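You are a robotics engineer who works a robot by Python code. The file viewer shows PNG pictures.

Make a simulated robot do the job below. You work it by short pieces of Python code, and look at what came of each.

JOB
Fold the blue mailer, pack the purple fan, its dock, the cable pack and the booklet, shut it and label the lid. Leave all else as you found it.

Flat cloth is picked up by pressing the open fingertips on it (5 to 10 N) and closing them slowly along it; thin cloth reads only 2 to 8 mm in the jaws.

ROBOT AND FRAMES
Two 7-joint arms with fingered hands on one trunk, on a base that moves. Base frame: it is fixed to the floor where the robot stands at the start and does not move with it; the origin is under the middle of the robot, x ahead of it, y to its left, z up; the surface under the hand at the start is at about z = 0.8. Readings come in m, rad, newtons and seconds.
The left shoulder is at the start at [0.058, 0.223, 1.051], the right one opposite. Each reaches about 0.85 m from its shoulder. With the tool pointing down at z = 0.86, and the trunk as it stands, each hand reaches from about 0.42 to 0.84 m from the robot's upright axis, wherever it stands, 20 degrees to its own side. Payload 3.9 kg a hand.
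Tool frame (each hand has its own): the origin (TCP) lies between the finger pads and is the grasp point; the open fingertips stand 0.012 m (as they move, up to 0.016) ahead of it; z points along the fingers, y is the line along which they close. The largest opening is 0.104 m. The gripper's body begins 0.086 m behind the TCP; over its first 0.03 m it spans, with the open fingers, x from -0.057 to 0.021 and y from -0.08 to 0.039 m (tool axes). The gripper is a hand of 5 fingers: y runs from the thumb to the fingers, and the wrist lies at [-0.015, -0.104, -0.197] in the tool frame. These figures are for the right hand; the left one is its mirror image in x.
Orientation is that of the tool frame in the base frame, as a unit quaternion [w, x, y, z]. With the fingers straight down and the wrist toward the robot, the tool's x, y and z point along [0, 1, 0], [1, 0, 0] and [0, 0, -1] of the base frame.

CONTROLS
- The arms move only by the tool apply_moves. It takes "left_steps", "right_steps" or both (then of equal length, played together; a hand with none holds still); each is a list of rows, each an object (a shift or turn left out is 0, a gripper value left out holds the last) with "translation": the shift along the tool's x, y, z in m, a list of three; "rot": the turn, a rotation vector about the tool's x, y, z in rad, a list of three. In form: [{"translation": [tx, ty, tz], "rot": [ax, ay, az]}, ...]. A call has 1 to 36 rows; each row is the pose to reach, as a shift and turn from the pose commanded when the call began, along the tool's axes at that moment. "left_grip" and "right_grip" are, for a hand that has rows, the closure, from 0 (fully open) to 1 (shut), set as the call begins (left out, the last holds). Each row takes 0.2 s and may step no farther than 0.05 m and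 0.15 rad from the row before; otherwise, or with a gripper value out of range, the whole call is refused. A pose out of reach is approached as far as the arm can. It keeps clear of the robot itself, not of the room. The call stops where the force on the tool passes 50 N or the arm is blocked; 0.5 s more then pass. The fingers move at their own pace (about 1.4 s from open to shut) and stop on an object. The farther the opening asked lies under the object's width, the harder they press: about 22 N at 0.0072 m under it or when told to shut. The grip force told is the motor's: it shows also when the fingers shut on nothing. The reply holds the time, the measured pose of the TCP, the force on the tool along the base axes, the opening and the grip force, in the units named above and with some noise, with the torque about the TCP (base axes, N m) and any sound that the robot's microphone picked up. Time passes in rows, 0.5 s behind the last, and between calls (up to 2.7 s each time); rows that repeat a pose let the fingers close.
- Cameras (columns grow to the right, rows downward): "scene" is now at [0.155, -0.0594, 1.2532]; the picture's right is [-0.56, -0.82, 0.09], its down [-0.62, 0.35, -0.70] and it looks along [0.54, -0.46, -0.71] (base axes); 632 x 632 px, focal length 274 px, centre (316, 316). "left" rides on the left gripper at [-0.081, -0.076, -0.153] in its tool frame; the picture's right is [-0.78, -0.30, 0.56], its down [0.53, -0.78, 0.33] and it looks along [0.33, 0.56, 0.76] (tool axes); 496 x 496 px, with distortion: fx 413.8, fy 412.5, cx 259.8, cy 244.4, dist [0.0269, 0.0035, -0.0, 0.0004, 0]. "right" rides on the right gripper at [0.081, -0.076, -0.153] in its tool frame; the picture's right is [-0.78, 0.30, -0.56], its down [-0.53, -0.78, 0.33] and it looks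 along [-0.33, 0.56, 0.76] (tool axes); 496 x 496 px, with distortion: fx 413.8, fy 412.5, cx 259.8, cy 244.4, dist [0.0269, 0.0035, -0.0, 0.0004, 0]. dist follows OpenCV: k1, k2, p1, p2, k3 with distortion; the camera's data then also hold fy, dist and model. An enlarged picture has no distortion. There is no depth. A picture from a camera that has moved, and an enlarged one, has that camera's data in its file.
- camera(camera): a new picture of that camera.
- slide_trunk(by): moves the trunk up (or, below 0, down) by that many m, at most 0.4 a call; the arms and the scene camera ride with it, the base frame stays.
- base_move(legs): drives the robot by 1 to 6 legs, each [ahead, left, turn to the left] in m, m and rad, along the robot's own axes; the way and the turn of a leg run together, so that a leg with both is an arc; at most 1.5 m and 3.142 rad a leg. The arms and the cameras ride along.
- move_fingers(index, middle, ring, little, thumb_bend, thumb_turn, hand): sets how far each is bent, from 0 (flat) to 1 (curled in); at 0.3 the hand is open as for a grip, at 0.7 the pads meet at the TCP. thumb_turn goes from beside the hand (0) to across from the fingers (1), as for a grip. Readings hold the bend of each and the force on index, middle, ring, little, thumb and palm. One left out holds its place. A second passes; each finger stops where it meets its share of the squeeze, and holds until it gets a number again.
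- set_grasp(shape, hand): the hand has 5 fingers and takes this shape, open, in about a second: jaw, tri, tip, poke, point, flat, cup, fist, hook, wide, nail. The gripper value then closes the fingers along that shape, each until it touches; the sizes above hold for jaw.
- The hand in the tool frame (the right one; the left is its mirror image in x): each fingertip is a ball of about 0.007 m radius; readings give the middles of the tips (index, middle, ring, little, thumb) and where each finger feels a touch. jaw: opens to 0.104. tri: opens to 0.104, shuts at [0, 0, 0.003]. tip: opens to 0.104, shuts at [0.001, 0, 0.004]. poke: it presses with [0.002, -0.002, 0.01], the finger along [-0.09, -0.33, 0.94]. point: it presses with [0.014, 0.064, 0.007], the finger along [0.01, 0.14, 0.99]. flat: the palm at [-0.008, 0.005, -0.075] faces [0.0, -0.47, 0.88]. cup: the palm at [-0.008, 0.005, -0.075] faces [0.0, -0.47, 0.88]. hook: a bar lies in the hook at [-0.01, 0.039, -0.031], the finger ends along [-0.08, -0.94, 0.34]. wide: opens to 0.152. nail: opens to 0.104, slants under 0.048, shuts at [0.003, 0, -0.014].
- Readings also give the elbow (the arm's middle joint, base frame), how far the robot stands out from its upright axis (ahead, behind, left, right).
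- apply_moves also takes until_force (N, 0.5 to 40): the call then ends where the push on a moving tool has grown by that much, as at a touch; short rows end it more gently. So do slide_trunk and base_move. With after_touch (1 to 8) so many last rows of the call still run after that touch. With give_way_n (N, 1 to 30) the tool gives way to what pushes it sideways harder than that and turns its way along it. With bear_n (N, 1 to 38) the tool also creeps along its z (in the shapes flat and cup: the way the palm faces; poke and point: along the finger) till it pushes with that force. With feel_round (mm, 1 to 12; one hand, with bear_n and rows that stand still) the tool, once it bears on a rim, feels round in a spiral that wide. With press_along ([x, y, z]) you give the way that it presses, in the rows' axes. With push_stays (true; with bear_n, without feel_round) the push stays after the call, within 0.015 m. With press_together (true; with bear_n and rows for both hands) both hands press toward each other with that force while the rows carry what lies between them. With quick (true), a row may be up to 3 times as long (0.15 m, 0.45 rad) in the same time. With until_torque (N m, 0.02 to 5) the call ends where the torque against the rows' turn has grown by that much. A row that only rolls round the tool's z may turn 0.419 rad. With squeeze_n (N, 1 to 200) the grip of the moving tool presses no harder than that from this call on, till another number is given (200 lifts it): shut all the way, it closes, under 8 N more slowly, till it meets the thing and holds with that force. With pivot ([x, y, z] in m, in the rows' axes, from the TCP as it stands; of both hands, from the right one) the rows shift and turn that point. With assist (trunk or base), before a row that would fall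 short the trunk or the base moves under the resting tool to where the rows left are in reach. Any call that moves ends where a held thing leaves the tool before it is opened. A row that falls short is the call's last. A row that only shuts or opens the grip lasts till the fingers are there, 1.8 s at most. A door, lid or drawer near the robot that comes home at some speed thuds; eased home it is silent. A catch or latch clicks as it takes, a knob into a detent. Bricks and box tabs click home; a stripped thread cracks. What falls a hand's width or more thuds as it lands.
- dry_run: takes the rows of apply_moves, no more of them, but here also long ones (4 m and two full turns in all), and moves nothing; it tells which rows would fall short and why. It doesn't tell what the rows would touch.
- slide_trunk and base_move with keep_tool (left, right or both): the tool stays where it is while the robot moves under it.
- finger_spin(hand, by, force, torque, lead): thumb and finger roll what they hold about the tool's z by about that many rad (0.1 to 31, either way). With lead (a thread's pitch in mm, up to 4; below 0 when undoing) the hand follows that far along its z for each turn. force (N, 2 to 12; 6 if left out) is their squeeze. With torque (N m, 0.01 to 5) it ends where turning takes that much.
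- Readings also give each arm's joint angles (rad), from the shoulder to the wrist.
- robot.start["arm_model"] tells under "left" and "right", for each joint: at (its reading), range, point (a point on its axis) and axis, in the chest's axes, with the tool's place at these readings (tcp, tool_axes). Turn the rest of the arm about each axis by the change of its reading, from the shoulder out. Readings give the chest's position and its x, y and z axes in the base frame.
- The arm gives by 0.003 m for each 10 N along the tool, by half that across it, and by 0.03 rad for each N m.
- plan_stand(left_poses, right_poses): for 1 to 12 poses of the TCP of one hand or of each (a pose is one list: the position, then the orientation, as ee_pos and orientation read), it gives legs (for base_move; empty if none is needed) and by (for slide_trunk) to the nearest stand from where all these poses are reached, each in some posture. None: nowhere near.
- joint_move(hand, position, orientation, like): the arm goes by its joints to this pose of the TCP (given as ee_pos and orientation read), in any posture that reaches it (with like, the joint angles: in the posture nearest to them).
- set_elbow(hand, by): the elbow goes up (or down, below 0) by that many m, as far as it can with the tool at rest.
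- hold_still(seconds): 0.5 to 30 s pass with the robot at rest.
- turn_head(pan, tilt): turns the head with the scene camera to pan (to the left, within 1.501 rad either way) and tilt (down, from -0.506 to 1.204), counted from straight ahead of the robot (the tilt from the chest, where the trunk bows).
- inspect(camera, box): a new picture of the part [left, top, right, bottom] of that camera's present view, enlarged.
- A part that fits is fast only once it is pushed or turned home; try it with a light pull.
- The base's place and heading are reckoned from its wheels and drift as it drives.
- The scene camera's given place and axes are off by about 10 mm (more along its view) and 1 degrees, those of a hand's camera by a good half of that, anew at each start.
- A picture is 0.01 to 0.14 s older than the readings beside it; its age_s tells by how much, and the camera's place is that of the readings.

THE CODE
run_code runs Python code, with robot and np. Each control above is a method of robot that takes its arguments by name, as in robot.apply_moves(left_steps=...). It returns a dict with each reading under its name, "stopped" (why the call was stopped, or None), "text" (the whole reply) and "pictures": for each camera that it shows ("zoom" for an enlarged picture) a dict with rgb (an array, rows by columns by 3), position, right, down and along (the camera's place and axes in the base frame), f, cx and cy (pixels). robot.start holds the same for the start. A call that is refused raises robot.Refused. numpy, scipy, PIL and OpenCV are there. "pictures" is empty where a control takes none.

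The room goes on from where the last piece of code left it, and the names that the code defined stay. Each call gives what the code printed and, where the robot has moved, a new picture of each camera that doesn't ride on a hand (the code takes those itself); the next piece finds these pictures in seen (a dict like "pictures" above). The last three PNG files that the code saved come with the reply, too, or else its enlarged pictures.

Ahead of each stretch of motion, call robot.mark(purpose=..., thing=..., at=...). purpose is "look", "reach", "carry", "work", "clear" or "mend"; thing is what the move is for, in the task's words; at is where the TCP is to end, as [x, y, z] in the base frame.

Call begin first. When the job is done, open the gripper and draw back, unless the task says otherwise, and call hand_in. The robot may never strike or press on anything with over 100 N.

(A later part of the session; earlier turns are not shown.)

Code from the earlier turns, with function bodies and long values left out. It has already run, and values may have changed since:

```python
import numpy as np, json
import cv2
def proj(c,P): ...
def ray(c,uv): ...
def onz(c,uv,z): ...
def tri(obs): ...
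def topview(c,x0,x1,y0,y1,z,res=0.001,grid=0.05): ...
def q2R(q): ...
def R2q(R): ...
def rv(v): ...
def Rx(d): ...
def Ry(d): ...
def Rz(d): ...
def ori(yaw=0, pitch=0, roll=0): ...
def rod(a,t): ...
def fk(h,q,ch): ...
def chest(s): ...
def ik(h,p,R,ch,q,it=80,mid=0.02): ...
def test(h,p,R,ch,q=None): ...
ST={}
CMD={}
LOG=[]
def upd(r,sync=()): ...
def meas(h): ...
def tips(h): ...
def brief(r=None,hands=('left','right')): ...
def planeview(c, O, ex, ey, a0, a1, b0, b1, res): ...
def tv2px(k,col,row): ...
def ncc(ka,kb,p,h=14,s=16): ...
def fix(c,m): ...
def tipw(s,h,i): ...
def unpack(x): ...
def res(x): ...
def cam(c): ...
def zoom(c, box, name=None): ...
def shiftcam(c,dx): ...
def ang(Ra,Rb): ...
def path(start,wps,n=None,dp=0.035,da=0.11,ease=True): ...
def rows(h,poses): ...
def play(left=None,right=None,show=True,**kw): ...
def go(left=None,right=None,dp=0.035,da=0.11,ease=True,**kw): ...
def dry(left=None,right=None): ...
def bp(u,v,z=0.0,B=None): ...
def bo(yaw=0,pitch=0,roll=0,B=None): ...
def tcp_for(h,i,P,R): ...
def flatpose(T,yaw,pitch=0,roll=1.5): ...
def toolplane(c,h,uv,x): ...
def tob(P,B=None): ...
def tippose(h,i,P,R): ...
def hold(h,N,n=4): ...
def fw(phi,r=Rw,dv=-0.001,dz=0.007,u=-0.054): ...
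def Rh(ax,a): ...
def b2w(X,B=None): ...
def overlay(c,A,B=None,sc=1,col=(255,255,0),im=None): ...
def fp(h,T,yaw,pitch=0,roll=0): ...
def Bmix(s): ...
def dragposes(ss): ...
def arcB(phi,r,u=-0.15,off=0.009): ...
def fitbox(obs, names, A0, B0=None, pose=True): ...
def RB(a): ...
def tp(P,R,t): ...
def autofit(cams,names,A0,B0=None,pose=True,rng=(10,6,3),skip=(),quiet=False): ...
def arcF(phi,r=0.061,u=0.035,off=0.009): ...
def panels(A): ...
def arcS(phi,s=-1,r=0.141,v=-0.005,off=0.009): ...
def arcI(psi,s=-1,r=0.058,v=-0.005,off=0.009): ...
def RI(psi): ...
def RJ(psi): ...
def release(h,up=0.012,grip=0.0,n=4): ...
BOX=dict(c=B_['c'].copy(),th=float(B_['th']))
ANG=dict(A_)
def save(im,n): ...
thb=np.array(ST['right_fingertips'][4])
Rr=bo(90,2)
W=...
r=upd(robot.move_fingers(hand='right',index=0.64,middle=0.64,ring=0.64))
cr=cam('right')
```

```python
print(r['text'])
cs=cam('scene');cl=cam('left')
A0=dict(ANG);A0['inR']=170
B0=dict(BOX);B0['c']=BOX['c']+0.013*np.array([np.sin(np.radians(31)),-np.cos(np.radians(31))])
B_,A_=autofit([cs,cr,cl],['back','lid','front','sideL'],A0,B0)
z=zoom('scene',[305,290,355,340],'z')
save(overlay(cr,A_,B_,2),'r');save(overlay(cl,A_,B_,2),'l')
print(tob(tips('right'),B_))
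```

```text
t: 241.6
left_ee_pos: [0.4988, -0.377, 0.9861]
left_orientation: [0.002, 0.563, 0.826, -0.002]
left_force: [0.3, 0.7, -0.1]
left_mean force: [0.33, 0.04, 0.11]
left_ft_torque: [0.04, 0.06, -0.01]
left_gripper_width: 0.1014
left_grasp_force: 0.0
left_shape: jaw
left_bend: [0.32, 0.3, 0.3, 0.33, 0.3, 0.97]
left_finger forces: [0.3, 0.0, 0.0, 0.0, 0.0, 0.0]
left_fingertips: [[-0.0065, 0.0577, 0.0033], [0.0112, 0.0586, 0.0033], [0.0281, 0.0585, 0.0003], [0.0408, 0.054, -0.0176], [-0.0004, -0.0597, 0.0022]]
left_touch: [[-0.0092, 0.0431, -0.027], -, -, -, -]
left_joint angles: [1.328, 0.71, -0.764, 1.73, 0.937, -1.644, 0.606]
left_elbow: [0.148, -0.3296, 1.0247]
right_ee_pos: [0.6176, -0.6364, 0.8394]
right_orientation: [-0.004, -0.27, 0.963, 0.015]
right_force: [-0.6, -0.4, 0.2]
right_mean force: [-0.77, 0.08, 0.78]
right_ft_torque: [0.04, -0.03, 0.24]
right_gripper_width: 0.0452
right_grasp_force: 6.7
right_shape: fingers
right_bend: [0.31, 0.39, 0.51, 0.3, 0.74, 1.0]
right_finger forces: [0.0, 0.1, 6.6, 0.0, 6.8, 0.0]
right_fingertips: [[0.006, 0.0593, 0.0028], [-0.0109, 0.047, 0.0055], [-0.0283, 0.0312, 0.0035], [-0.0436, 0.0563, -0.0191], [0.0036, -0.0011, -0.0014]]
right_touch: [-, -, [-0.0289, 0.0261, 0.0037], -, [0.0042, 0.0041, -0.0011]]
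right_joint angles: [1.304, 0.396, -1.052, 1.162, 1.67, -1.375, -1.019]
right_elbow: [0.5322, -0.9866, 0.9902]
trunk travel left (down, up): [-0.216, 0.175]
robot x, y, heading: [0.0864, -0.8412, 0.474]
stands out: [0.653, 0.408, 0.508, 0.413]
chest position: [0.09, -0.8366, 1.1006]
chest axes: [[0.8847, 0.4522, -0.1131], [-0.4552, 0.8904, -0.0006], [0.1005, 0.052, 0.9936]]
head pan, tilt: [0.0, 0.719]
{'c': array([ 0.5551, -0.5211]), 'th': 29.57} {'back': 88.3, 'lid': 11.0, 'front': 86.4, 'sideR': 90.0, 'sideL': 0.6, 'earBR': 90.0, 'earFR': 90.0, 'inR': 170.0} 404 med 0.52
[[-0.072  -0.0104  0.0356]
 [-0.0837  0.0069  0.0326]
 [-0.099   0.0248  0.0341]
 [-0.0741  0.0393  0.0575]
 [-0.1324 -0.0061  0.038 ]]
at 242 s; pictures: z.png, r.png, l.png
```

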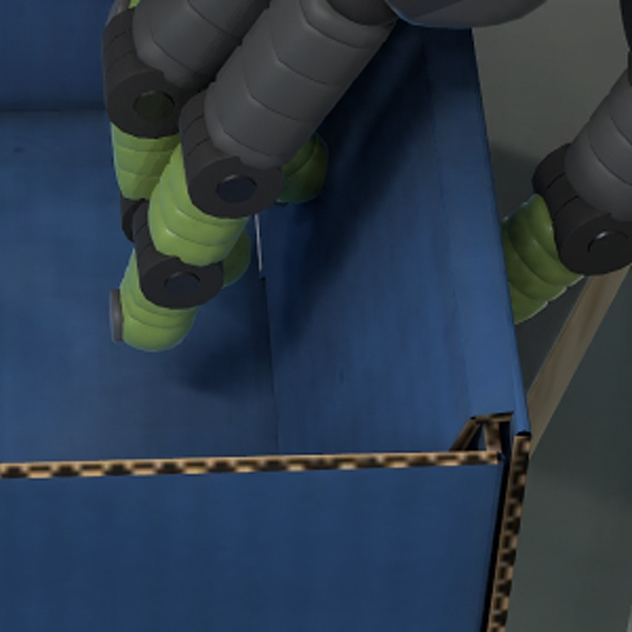

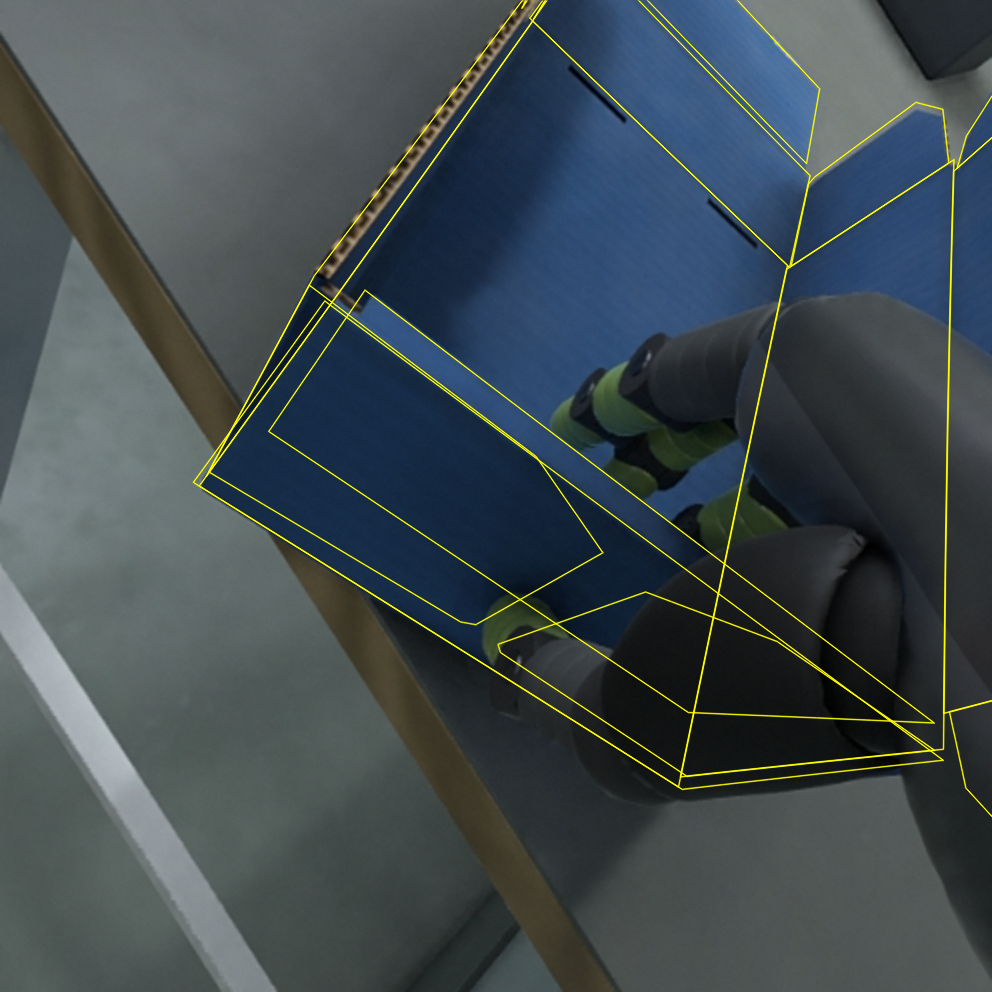

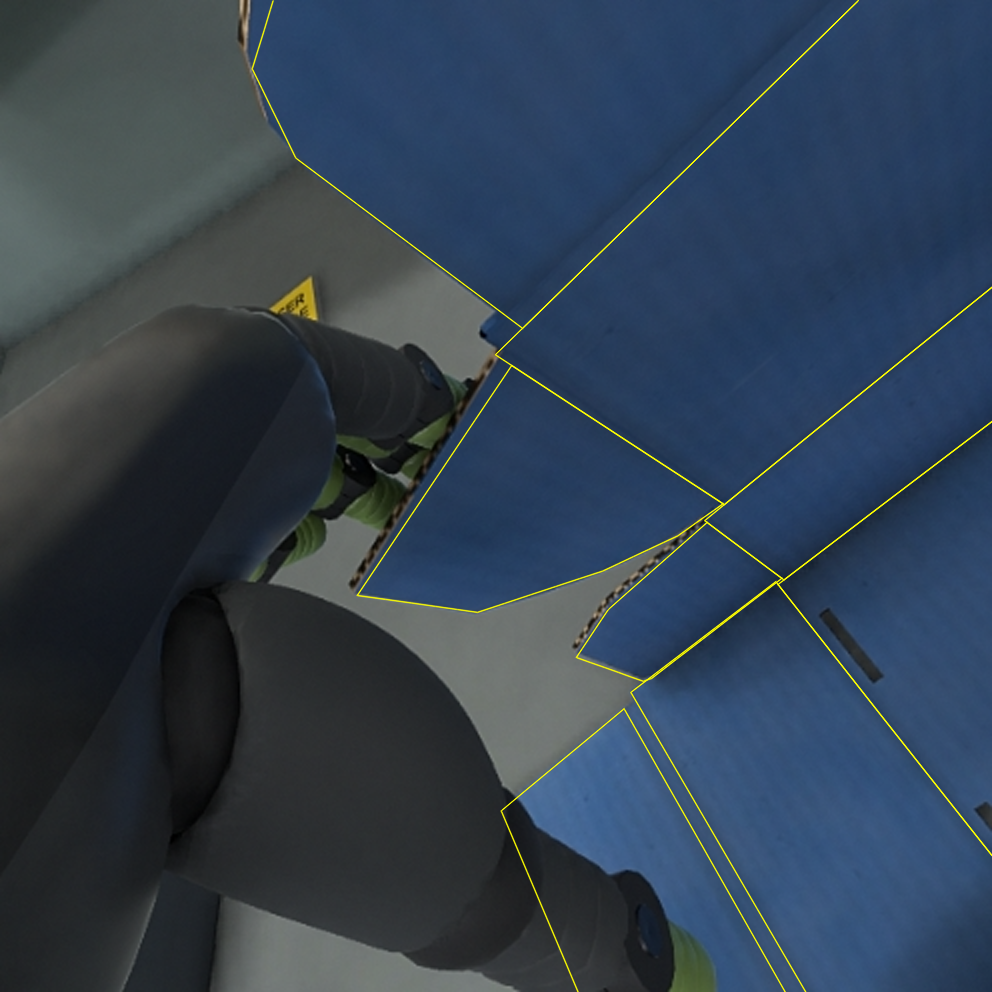

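```python
BOX=dict(B_);ANG=dict(A_)
r=upd(robot.move_fingers(hand='right',index=0.72,middle=0.72,ring=0.72));brief(r)
print(ST['right_bend'],tob(tips('right')),ST.get('right_touch'))
z=zoom('scene',[305,290,355,340],'z')
```

```text
left p [ 0.4988 -0.377   0.9862] F [1.2, -1.5, -1.0] w 0.1011 ff [0.8, 0.0, 0.0, 0.1, 0.0, 0.1] q [1.328, 0.71, -0.764, 1.73, 0.937, -1.644, 0.606]
right p [ 0.6174 -0.6359  0.8396] F [-1.2, 0.5, -0.4] w 0.0189 ff [5.4, 3.3, 3.5, 0.1, 12.0, 0.0] q [1.304, 0.396, -1.052, 1.162, 1.67, -1.375, -1.018]
[0.52, 0.53, 0.55, 0.3, 0.64, 1.0] [[-0.1022 -0.0108  0.0323]
 [-0.1022  0.0093  0.0319]
 [-0.1035  0.0256  0.0355]
 [-0.0737  0.0395  0.0577]
 [-0.1365 -0.0058  0.0366]] [[0.0085, 0.024, 0.0073], [-0.0121, 0.0225, 0.0072], [-0.0284, 0.0212, 0.0044], None, [0.0043, 0.0001, 0.0004]]
at 243 s; pictures: scene, z.png
```

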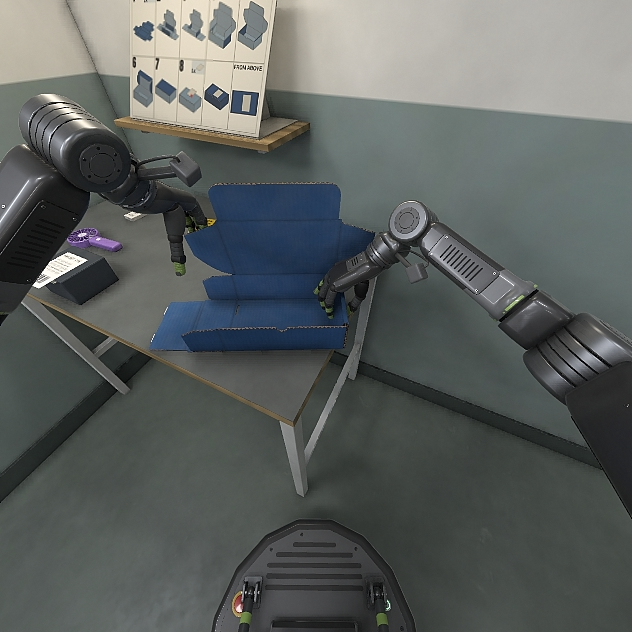

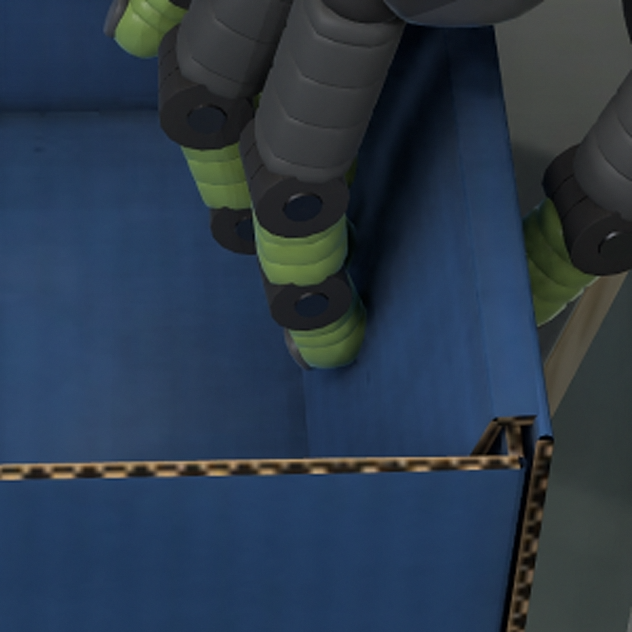

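```python
r=upd(robot.move_fingers(hand='right',index=0.8,middle=0.8,ring=0.8,thumb_bend=0.9));brief(r)
print(ST['right_bend'],tob(tips('right')),ST.get('right_touch'))
z=zoom('scene',[305,290,355,340],'z')
```

```text
left p [ 0.4985 -0.3768  0.9862] F [0.7, 0.1, 0.5] w 0.1036 ff [0.6, 0.1, 0.0, 0.0, 0.0, 0.0] q [1.328, 0.71, -0.764, 1.73, 0.937, -1.644, 0.606]
right p [ 0.6163 -0.6358  0.8404] F [-2.5, 1.2, 2.4] w 0.0157 ff [4.3, 2.0, 3.1, 0.0, 7.2, 0.0] q [1.306, 0.394, -1.052, 1.162, 1.672, -1.375, -1.014]
[0.56, 0.56, 0.58, 0.3, 0.72, 1.0] [[-0.1063 -0.0094  0.0329]
 [-0.1061  0.0066  0.0324]
 [-0.1079  0.0245  0.0355]
 [-0.0733  0.0388  0.0586]
 [-0.138  -0.0062  0.0346]] [[0.0055, 0.0179, 0.0072], [-0.0111, 0.0172, 0.0077], [-0.0292, 0.0156, 0.0056], None, [0.0027, -0.0019, 0.0028]]
at 245 s; pictures: scene, z.png
```

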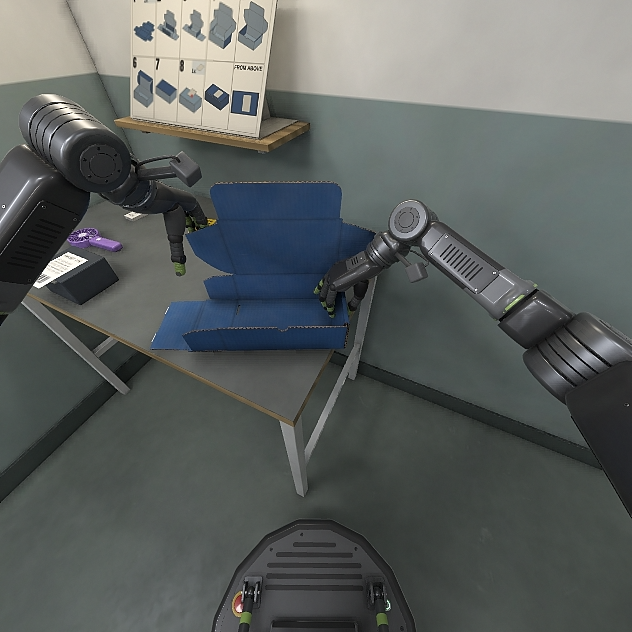

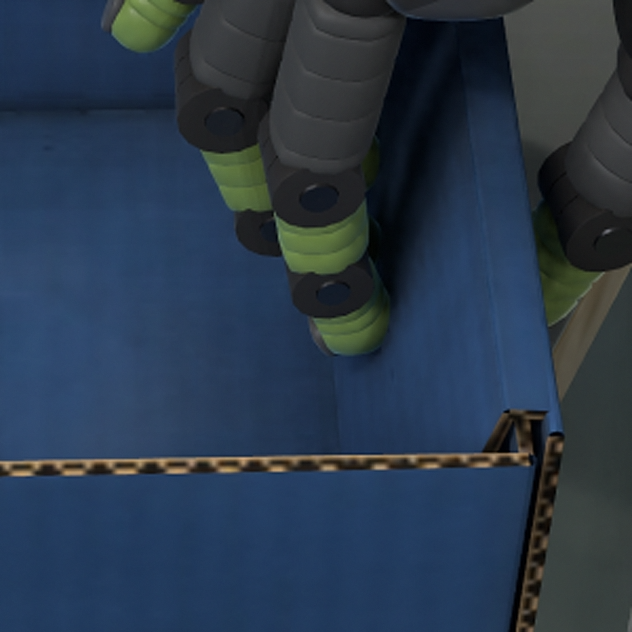

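```python
r=upd(robot.hold_still(seconds=0.8));brief(r)
print(ST['right_bend'],tob(tips('right')),ST.get('right_touch'),ST['right_grasp_force'])
z=zoom('scene',[305,290,355,340],'z')
z2=zoom('right',[100,100,260,260],'z2')
```

```text
left p [ 0.4985 -0.3769  0.986 ] F [0.3, -0.4, 0.3] w 0.1017 ff [0.1, 0.0, 0.0, 0.1, 0.0, 0.0] q [1.328, 0.71, -0.764, 1.73, 0.937, -1.644, 0.606]
right p [ 0.6163 -0.6358  0.8405] F [-1.8, 0.2, 3.3] w 0.0157 ff [4.1, 1.8, 3.1, 0.0, 7.5, 0.0] q [1.307, 0.394, -1.052, 1.162, 1.672, -1.375, -1.014]
[0.56, 0.57, 0.58, 0.3, 0.72, 1.0] [[-0.1063 -0.0094  0.033 ]
 [-0.1061  0.0066  0.0325]
 [-0.1079  0.0245  0.0356]
 [-0.0733  0.0388  0.0587]
 [-0.138  -0.0062  0.0347]] [[0.0052, 0.0177, 0.0072], [-0.0111, 0.0164, 0.007], [-0.0289, 0.0159, 0.0038], None, [0.0029, -0.0022, 0.003]] 7.3
at 246 s; pictures: scene, z.png, z2.png
```

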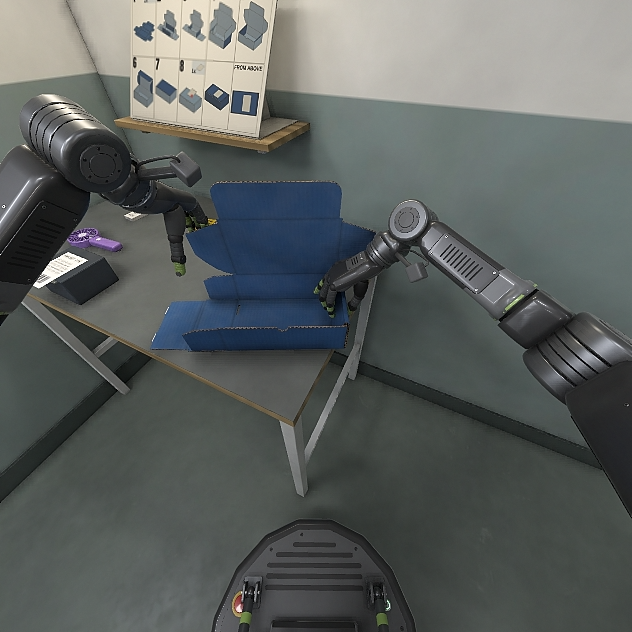

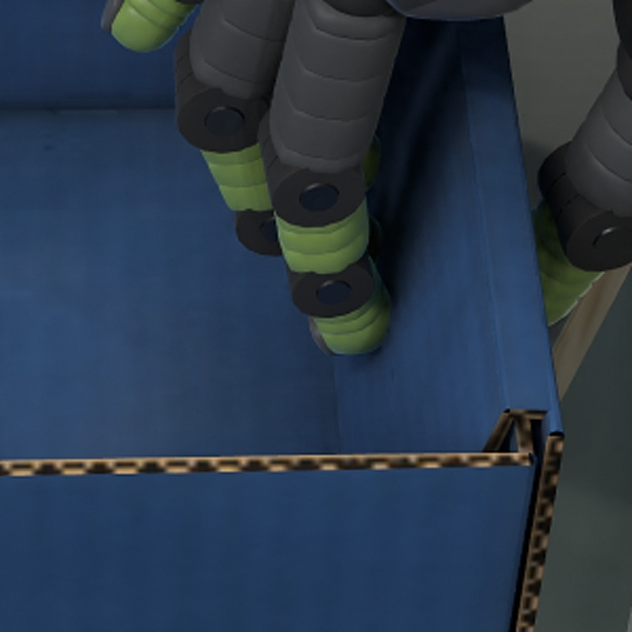

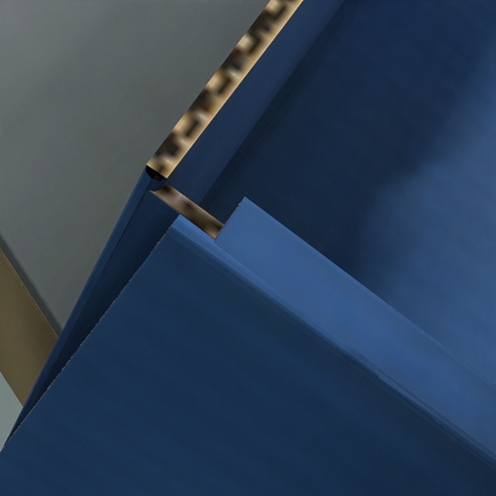

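```python
p,R=CMD['right'];eu=bp(1,0)-bp(0,0)
robot.mark(purpose='work',thing='blue mailer, right inner wall',at=[float(x) for x in p+0.014*eu])
r=play(right=[(p+eu*0.014*min(1,i/4),R) for i in range(1,8)],right_grip=1.0,squeeze_n=200)
print(ST['right_bend'],tob(tips('right')),ST.get('right_touch'),ST['right_grasp_force'])
z=zoom('scene',[300,285,355,340],'z')
z2=zoom('right',[100,100,300,300],'z2')
```

```text
> right joints allow a turn about the tool's z of: [3.84, -0.873]
left p [ 0.4967 -0.3777  0.9872] F [0.0, 0.5, -0.4] w 0.1009 ff [0.3, 0.0, 0.1, 0.1, 0.1, 0.0] q [1.328, 0.712, -0.763, 1.731, 0.939, -1.646, 0.606]
right p [ 0.6097 -0.6258  0.8388] F [-0.6, -0.1, -0.7] w 0.009 ff [11.0, 3.2, 2.1, 2.3, 18.6, 0.0] q [1.306, 0.372, -1.058, 1.164, 1.656, -1.365, -0.993]
[0.63, 0.64, 0.65, 0.67, 0.73, 1.0] [[-0.1031 -0.0111  0.0308]
 [-0.1025  0.0067  0.0334]
 [-0.1027  0.0243  0.0356]
 [-0.1037  0.0377  0.0481]
 [-0.1229 -0.0069  0.0346]] [[0.0074, 0.0099, 0.0038], [-0.0091, 0.0099, 0.0031], [-0.0283, 0.0084, -0.0001], [-0.0427, 0.0086, -0.0113], [0.0015, 0.001, 0.0007]] 22.3
at 248 s; pictures: scene, z.png, z2.png
```

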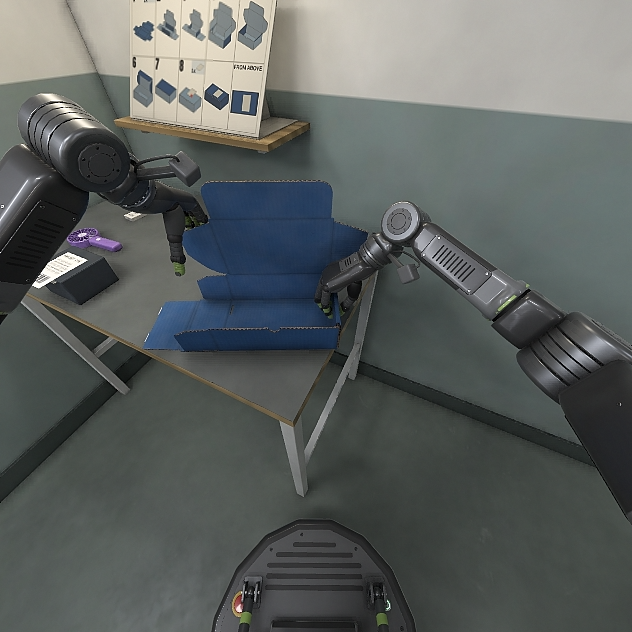

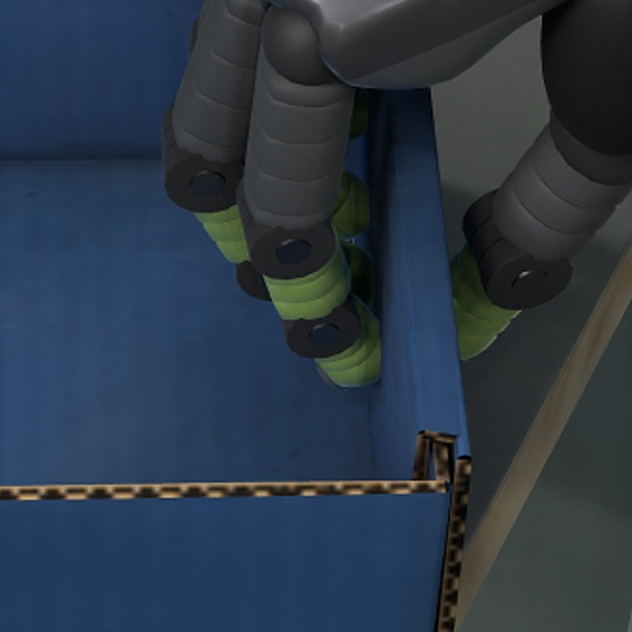

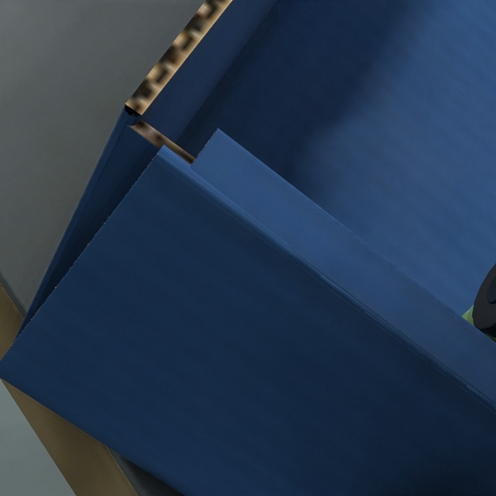

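```python
p,R=CMD['right']
robot.mark(purpose='work',thing='blue mailer, right inner wall',at=[float(x) for x in p-[0,0,0.012]])
r=play(right=[(p-np.array([0,0,0.002*i]),R) for i in range(1,8)],until_force=24)
print(r['text'][-600:])
print(ST['right_bend'],tob(tips('right')),ST.get('right_touch'),ST['right_grasp_force'])
z=zoom('scene',[300,285,355,340],'z')
z2=zoom('right',[60,100,260,300],'z2')
```

```text
right OFF by [0.0001 0.0027 0.0122] 0.014
  > right joints allow a turn about the tool's z of: [3.84, -0.873]
left p [ 0.4973 -0.378   0.9865] F [0.9, 0.6, -0.4] w 0.1017 ff [0.2, 0.0, 0.1, 0.2, 0.0, 0.0] q [1.328, 0.709, -0.764, 1.724, 0.937, -1.642, 0.602]
right p [ 0.6098 -0.6243  0.8369] F [-1.4, -5.1, 18.5] w 0.0107 ff [12.9, 4.0, 2.6, 2.3, 25.8, 0.0] q [1.297, 0.367, -1.052, 1.152, 1.656, -1.358, -1.014]
059, 0.0095, 0.0039], [-0.011, 0.0092, 0.0015], [-0.0272, 0.008, -0.0002], [-0.0424, 0.0088, -0.012], [0.002, -0.0001, 0.0005]]
right_joint angles: [1.297, 0.367, -1.052, 1.152, 1.656, -1.358, -1.014]
right_elbow: [0.5299, -0.9737, 0.9896]
right joints allow a turn about the tool's z of: [3.84, -0.873]
trunk travel left (down, up): [-0.216, 0.175]
robot x, y, heading: [0.0864, -0.8413, 0.474]
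stands out: [0.652, 0.409, 0.507, 0.404]
chest position: [0.0879, -0.8381, 1.1002]
chest axes: [[0.885, 0.4523, -0.1106], [-0.4551, 0.8904, -0.0002], [0.0984, 0.0505, 0.9939]]
head pan, tilt: [0.0, 0.719]
[0.65, 0.66, 0.66, 0.67, 0.68, 1.0] [[-0.1027 -0.0096  0.0302]
 [-0.1019  0.0078  0.0319]
 [-0.1025  0.0242  0.0347]
 [-0.1023  0.0384  0.0466]
 [-0.1216 -0.006   0.0326]] [[0.0059, 0.0095, 0.0039], [-0.011, 0.0092, 0.0015], [-0.0272, 0.008, -0.0002], [-0.0424, 0.0088, -0.012], [0.002, -0.0001, 0.0005]] 22.3
at 249 s; pictures: scene, z.png, z2.png
```

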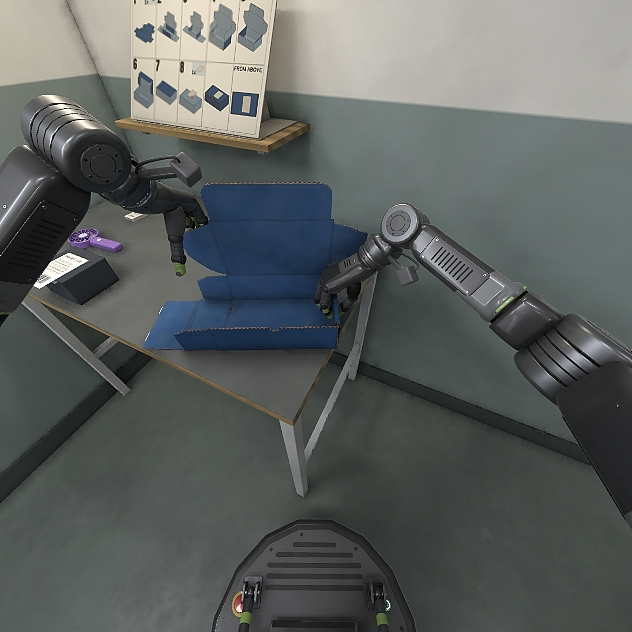

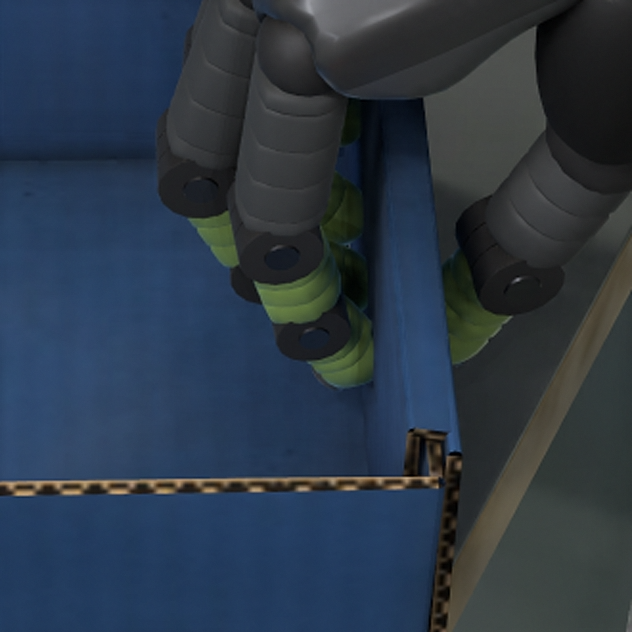

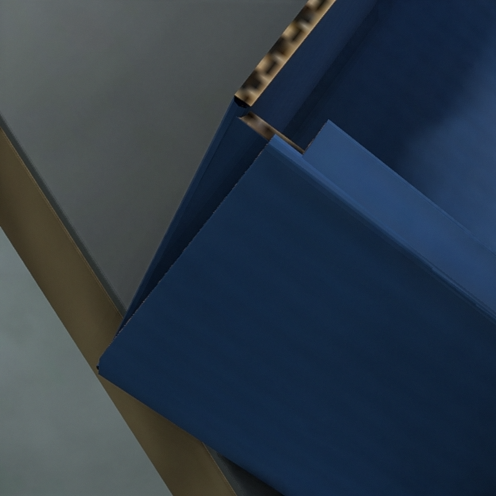

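```python
print([l['text'] for l in LOG if 'click' in l['text']])
cs=cam('scene');cr=cam('right');cl=cam('left')
A0=dict(ANG);A0['inR']=180
B0=dict(BOX);B0['c']=BOX['c']+0.013*eu[:2]
B_,A_=autofit([cs,cr,cl],['back','lid','front','sideL','sideR'],A0,B0)
BOX=dict(B_);ANG=dict(A_)
print(tob(tips('right')),tob(meas('right')[0]))
z=zoom('scene',[290,230,400,350])
eu=bp(1,0)-bp(0,0);ev=bp(0,1)-bp(0,0)
im=planeview(z,bp(0,-0.012,0),eu,[0,0,1],-0.21,-0.05,-0.01,0.17,0.0002)
for u in np.arange(-0.2,-0.05,0.01):
    x=int((-0.05-u)/0.0002);cv2.line(im,(x,0),(x,12),(255,255,0),1);cv2.putText(im,'%d'%round(u*1000),(x-14,24),0,0.35,(255,255,0),1)
    for h in np.arange(0,0.17,0.01):
        cv2.drawMarker(im,(x,int((0.17-h)/0.0002)),(255,255,0),cv2.MARKER_CROSS,5,1)
for h in np.arange(0,0.17,0.01): cv2.putText(im,'%d'%round(h*1000),(2,int((0.17-h)/0.0002)+4),0,0.35,(255,255,0),1)
save(im,'pv')
save(overlay(cr,ANG,BOX,2),'r')
```

```text
[]
{'c': array([ 0.5503, -0.512 ]), 'th': 28.49} {'back': 89.8, 'lid': 11.4, 'front': 89.2, 'sideR': 93.1, 'sideL': 0.8, 'earBR': 90.0, 'earFR': 90.0, 'inR': 180.0} 363 med 0.37
[[-0.1131 -0.0078  0.0302]
 [-0.112   0.0096  0.0319]
 [-0.1123  0.026   0.0347]
 [-0.1118  0.0402  0.0466]
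 [-0.1319 -0.0038  0.0326]] [[-0.127  -0.0013  0.0341]]
at 249 s; pictures: pv.png, r.png
```

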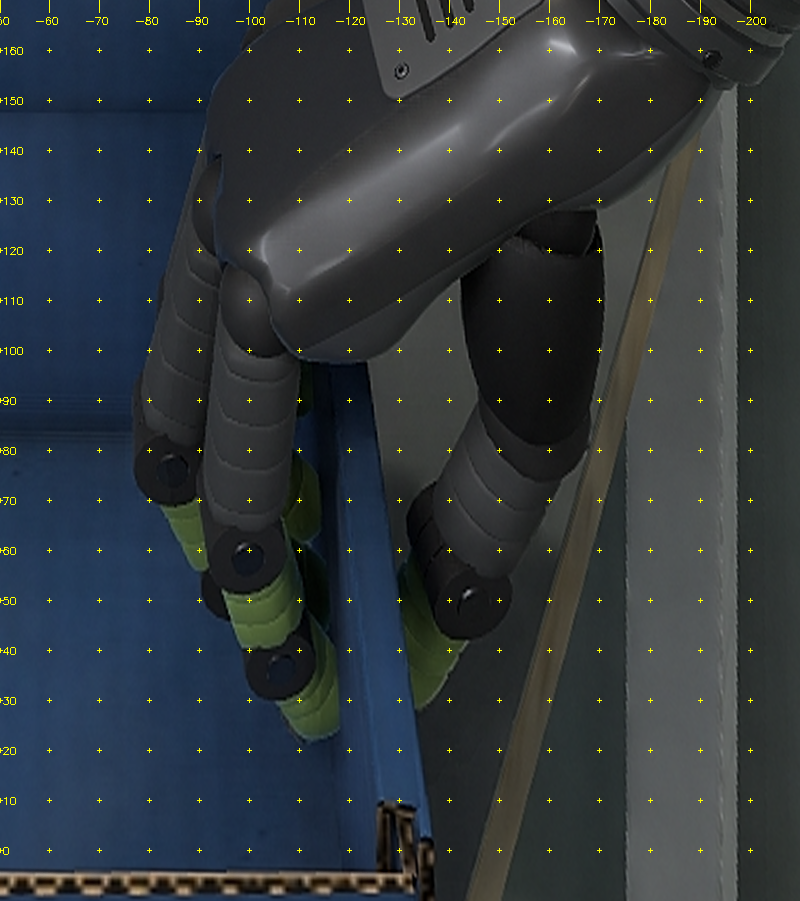

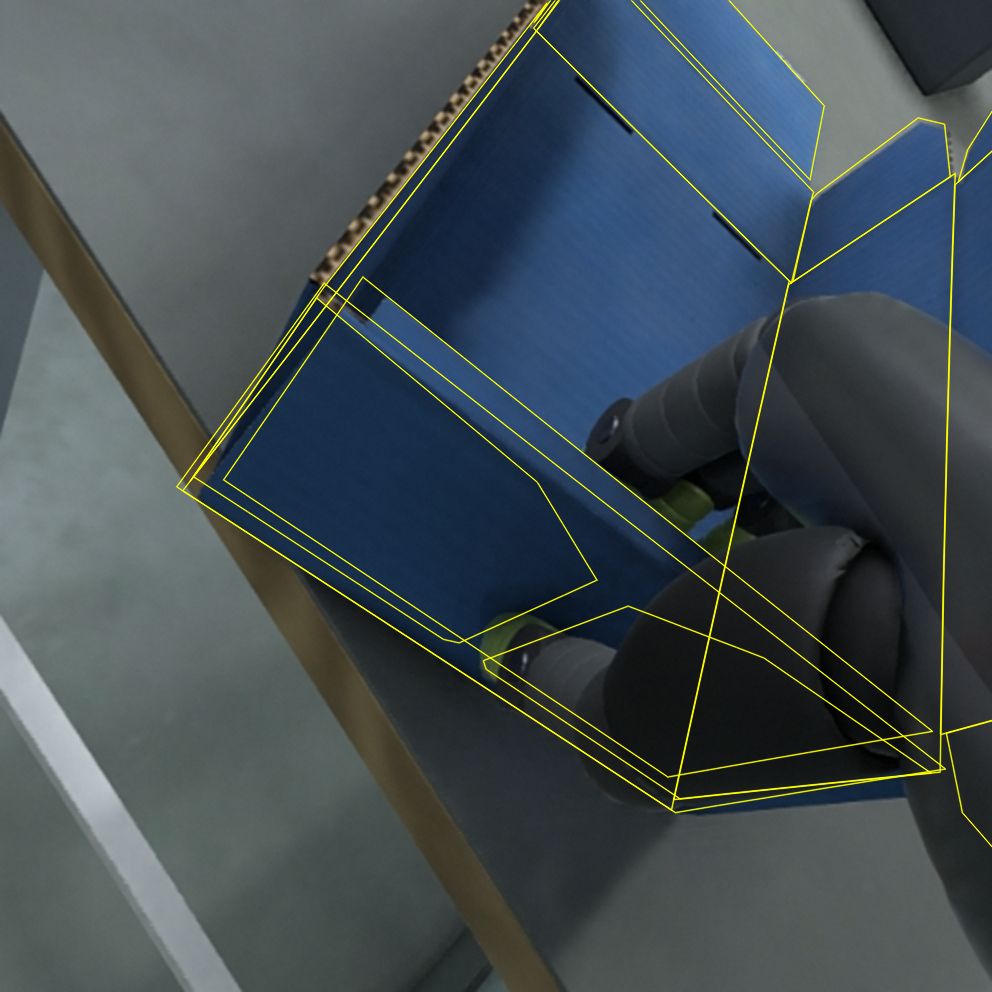

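```python
CMD['right']=(p-np.array([0,0,0.014]),R)
robot.mark(purpose='work',thing='blue mailer, right inner wall',at=[float(x) for x in meas('right')[0]-[0,0,0.02]])
r=play(right=[CMD['right']]*8,right_grip=1.0,squeeze_n=7,bear_n=24)
print(ST['right_bend'],tob(tips('right')),ST.get('right_touch'),ST['right_grasp_force'])
z=zoom('scene',[300,285,355,340],'z')
z2=zoom('right',[60,100,260,300],'z2')
```

```text
right OFF by [-0.0016  0.005  -0.0109] 0.01
  > right joints allow a turn about the tool's z of: [3.665, -0.698]
  > heard: click, click
left p [ 0.4971 -0.378   0.9867] F [0.5, 0.4, -0.7] w 0.104 ff [0.3, 0.0, 0.1, 0.0, 0.1, 0.0] q [1.328, 0.71, -0.764, 1.728, 0.937, -1.644, 0.604]
right p [ 0.6081 -0.622   0.8138] F [0.4, 0.3, 13.8] w 0.0106 ff [10.7, 0.0, 0.0, 0.7, 7.3, 0.1] q [1.264, 0.358, -1.058, 1.133, 1.637, -1.326, -1.035]
[0.67, 0.65, 0.66, 0.68, 0.67, 1.0] [[-0.1116 -0.0079  0.0089]
 [-0.1092  0.0093  0.0089]
 [-0.1098  0.0257  0.0117]
 [-0.112   0.0409  0.0235]
 [-0.1327 -0.0021  0.0084]] [[0.008, 0.0102, 0.0082], None, None, [-0.0434, 0.0064, -0.0123], [0.001, -0.0025, 0.0022]] 6.9
at 251 s; pictures: scene, z.png, z2.png
```

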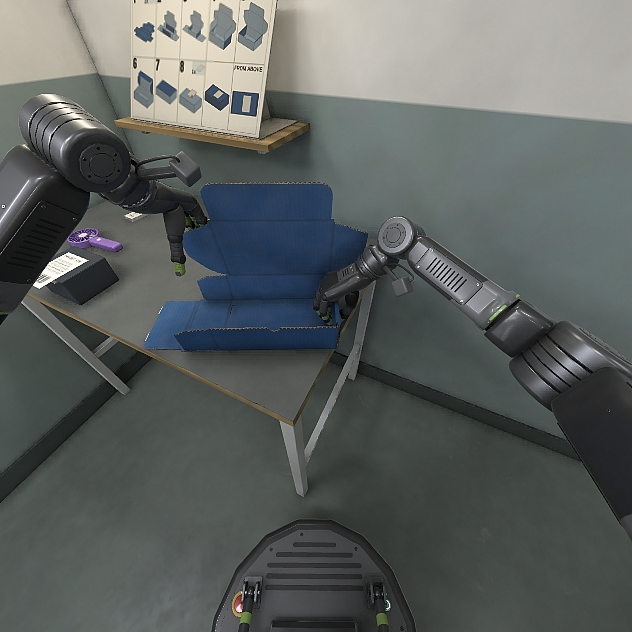

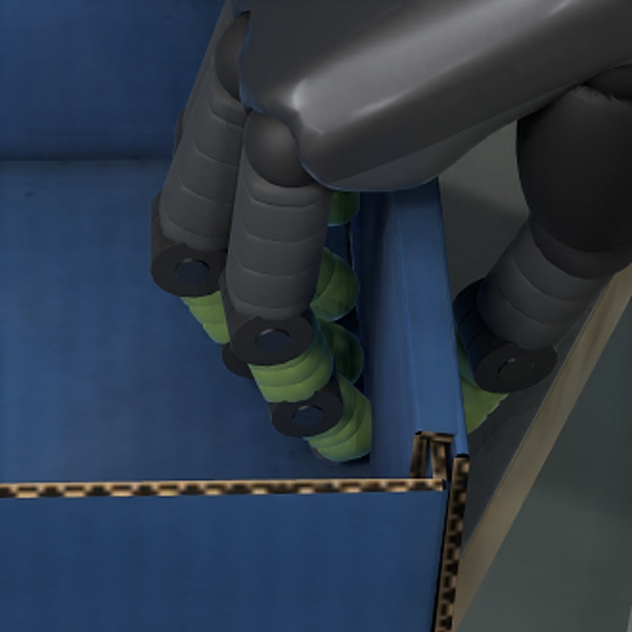

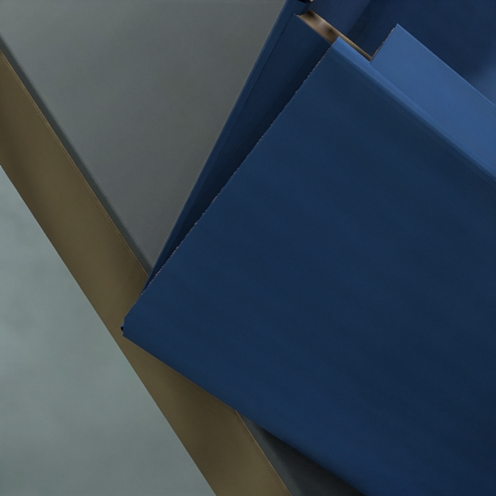

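```python
import linecache
ks=sorted([k for k in linecache.cache if k.startswith('code')],key=lambda s:int(s[4:]))
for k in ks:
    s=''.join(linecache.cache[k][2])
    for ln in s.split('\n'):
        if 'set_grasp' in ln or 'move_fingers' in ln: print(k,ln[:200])
cs=cam('scene');cr=cam('right');cl=cam('left')
z=zoom('scene',[110,150,400,440])
B_,A_=autofit([z,cr,cl],['back','lid','front','sideL','sideR'],ANG,BOX)
BOX=dict(B_);ANG=dict(A_)
save(overlay(z,ANG,BOX,1.5),'a')
save(topview(cs,0.25,0.85,-0.75,0.15,0.8005,0.001),'t')
print(tob(tips('right')),tob(meas('right')[0]))
```

```text
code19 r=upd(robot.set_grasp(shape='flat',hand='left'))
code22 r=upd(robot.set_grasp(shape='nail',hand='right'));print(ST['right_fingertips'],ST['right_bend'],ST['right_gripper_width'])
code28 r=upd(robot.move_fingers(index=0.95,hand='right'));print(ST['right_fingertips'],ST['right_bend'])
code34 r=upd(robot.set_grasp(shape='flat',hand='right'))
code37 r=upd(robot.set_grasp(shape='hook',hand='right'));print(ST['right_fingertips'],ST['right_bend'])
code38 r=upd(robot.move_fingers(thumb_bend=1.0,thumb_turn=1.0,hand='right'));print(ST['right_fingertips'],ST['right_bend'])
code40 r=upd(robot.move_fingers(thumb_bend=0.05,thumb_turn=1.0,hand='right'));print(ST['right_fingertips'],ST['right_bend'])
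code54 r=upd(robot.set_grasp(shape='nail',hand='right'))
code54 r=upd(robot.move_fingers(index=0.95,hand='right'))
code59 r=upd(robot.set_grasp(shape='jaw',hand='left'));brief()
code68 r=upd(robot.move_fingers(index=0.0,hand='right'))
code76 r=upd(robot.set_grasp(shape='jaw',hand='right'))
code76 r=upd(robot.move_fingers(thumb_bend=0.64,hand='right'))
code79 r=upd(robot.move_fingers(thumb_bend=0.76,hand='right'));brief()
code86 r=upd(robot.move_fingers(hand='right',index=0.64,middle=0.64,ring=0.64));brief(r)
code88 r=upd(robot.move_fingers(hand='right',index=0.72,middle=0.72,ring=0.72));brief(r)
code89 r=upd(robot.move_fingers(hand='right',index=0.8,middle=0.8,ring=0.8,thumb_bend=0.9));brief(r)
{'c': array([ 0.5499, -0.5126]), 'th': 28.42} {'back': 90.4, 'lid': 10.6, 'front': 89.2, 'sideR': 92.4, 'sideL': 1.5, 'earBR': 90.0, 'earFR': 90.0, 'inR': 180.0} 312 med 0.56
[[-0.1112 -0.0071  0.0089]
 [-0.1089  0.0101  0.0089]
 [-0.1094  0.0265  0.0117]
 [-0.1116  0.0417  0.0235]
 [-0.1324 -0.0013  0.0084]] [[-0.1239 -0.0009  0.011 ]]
at 251 s; pictures: a.png, t.png
```

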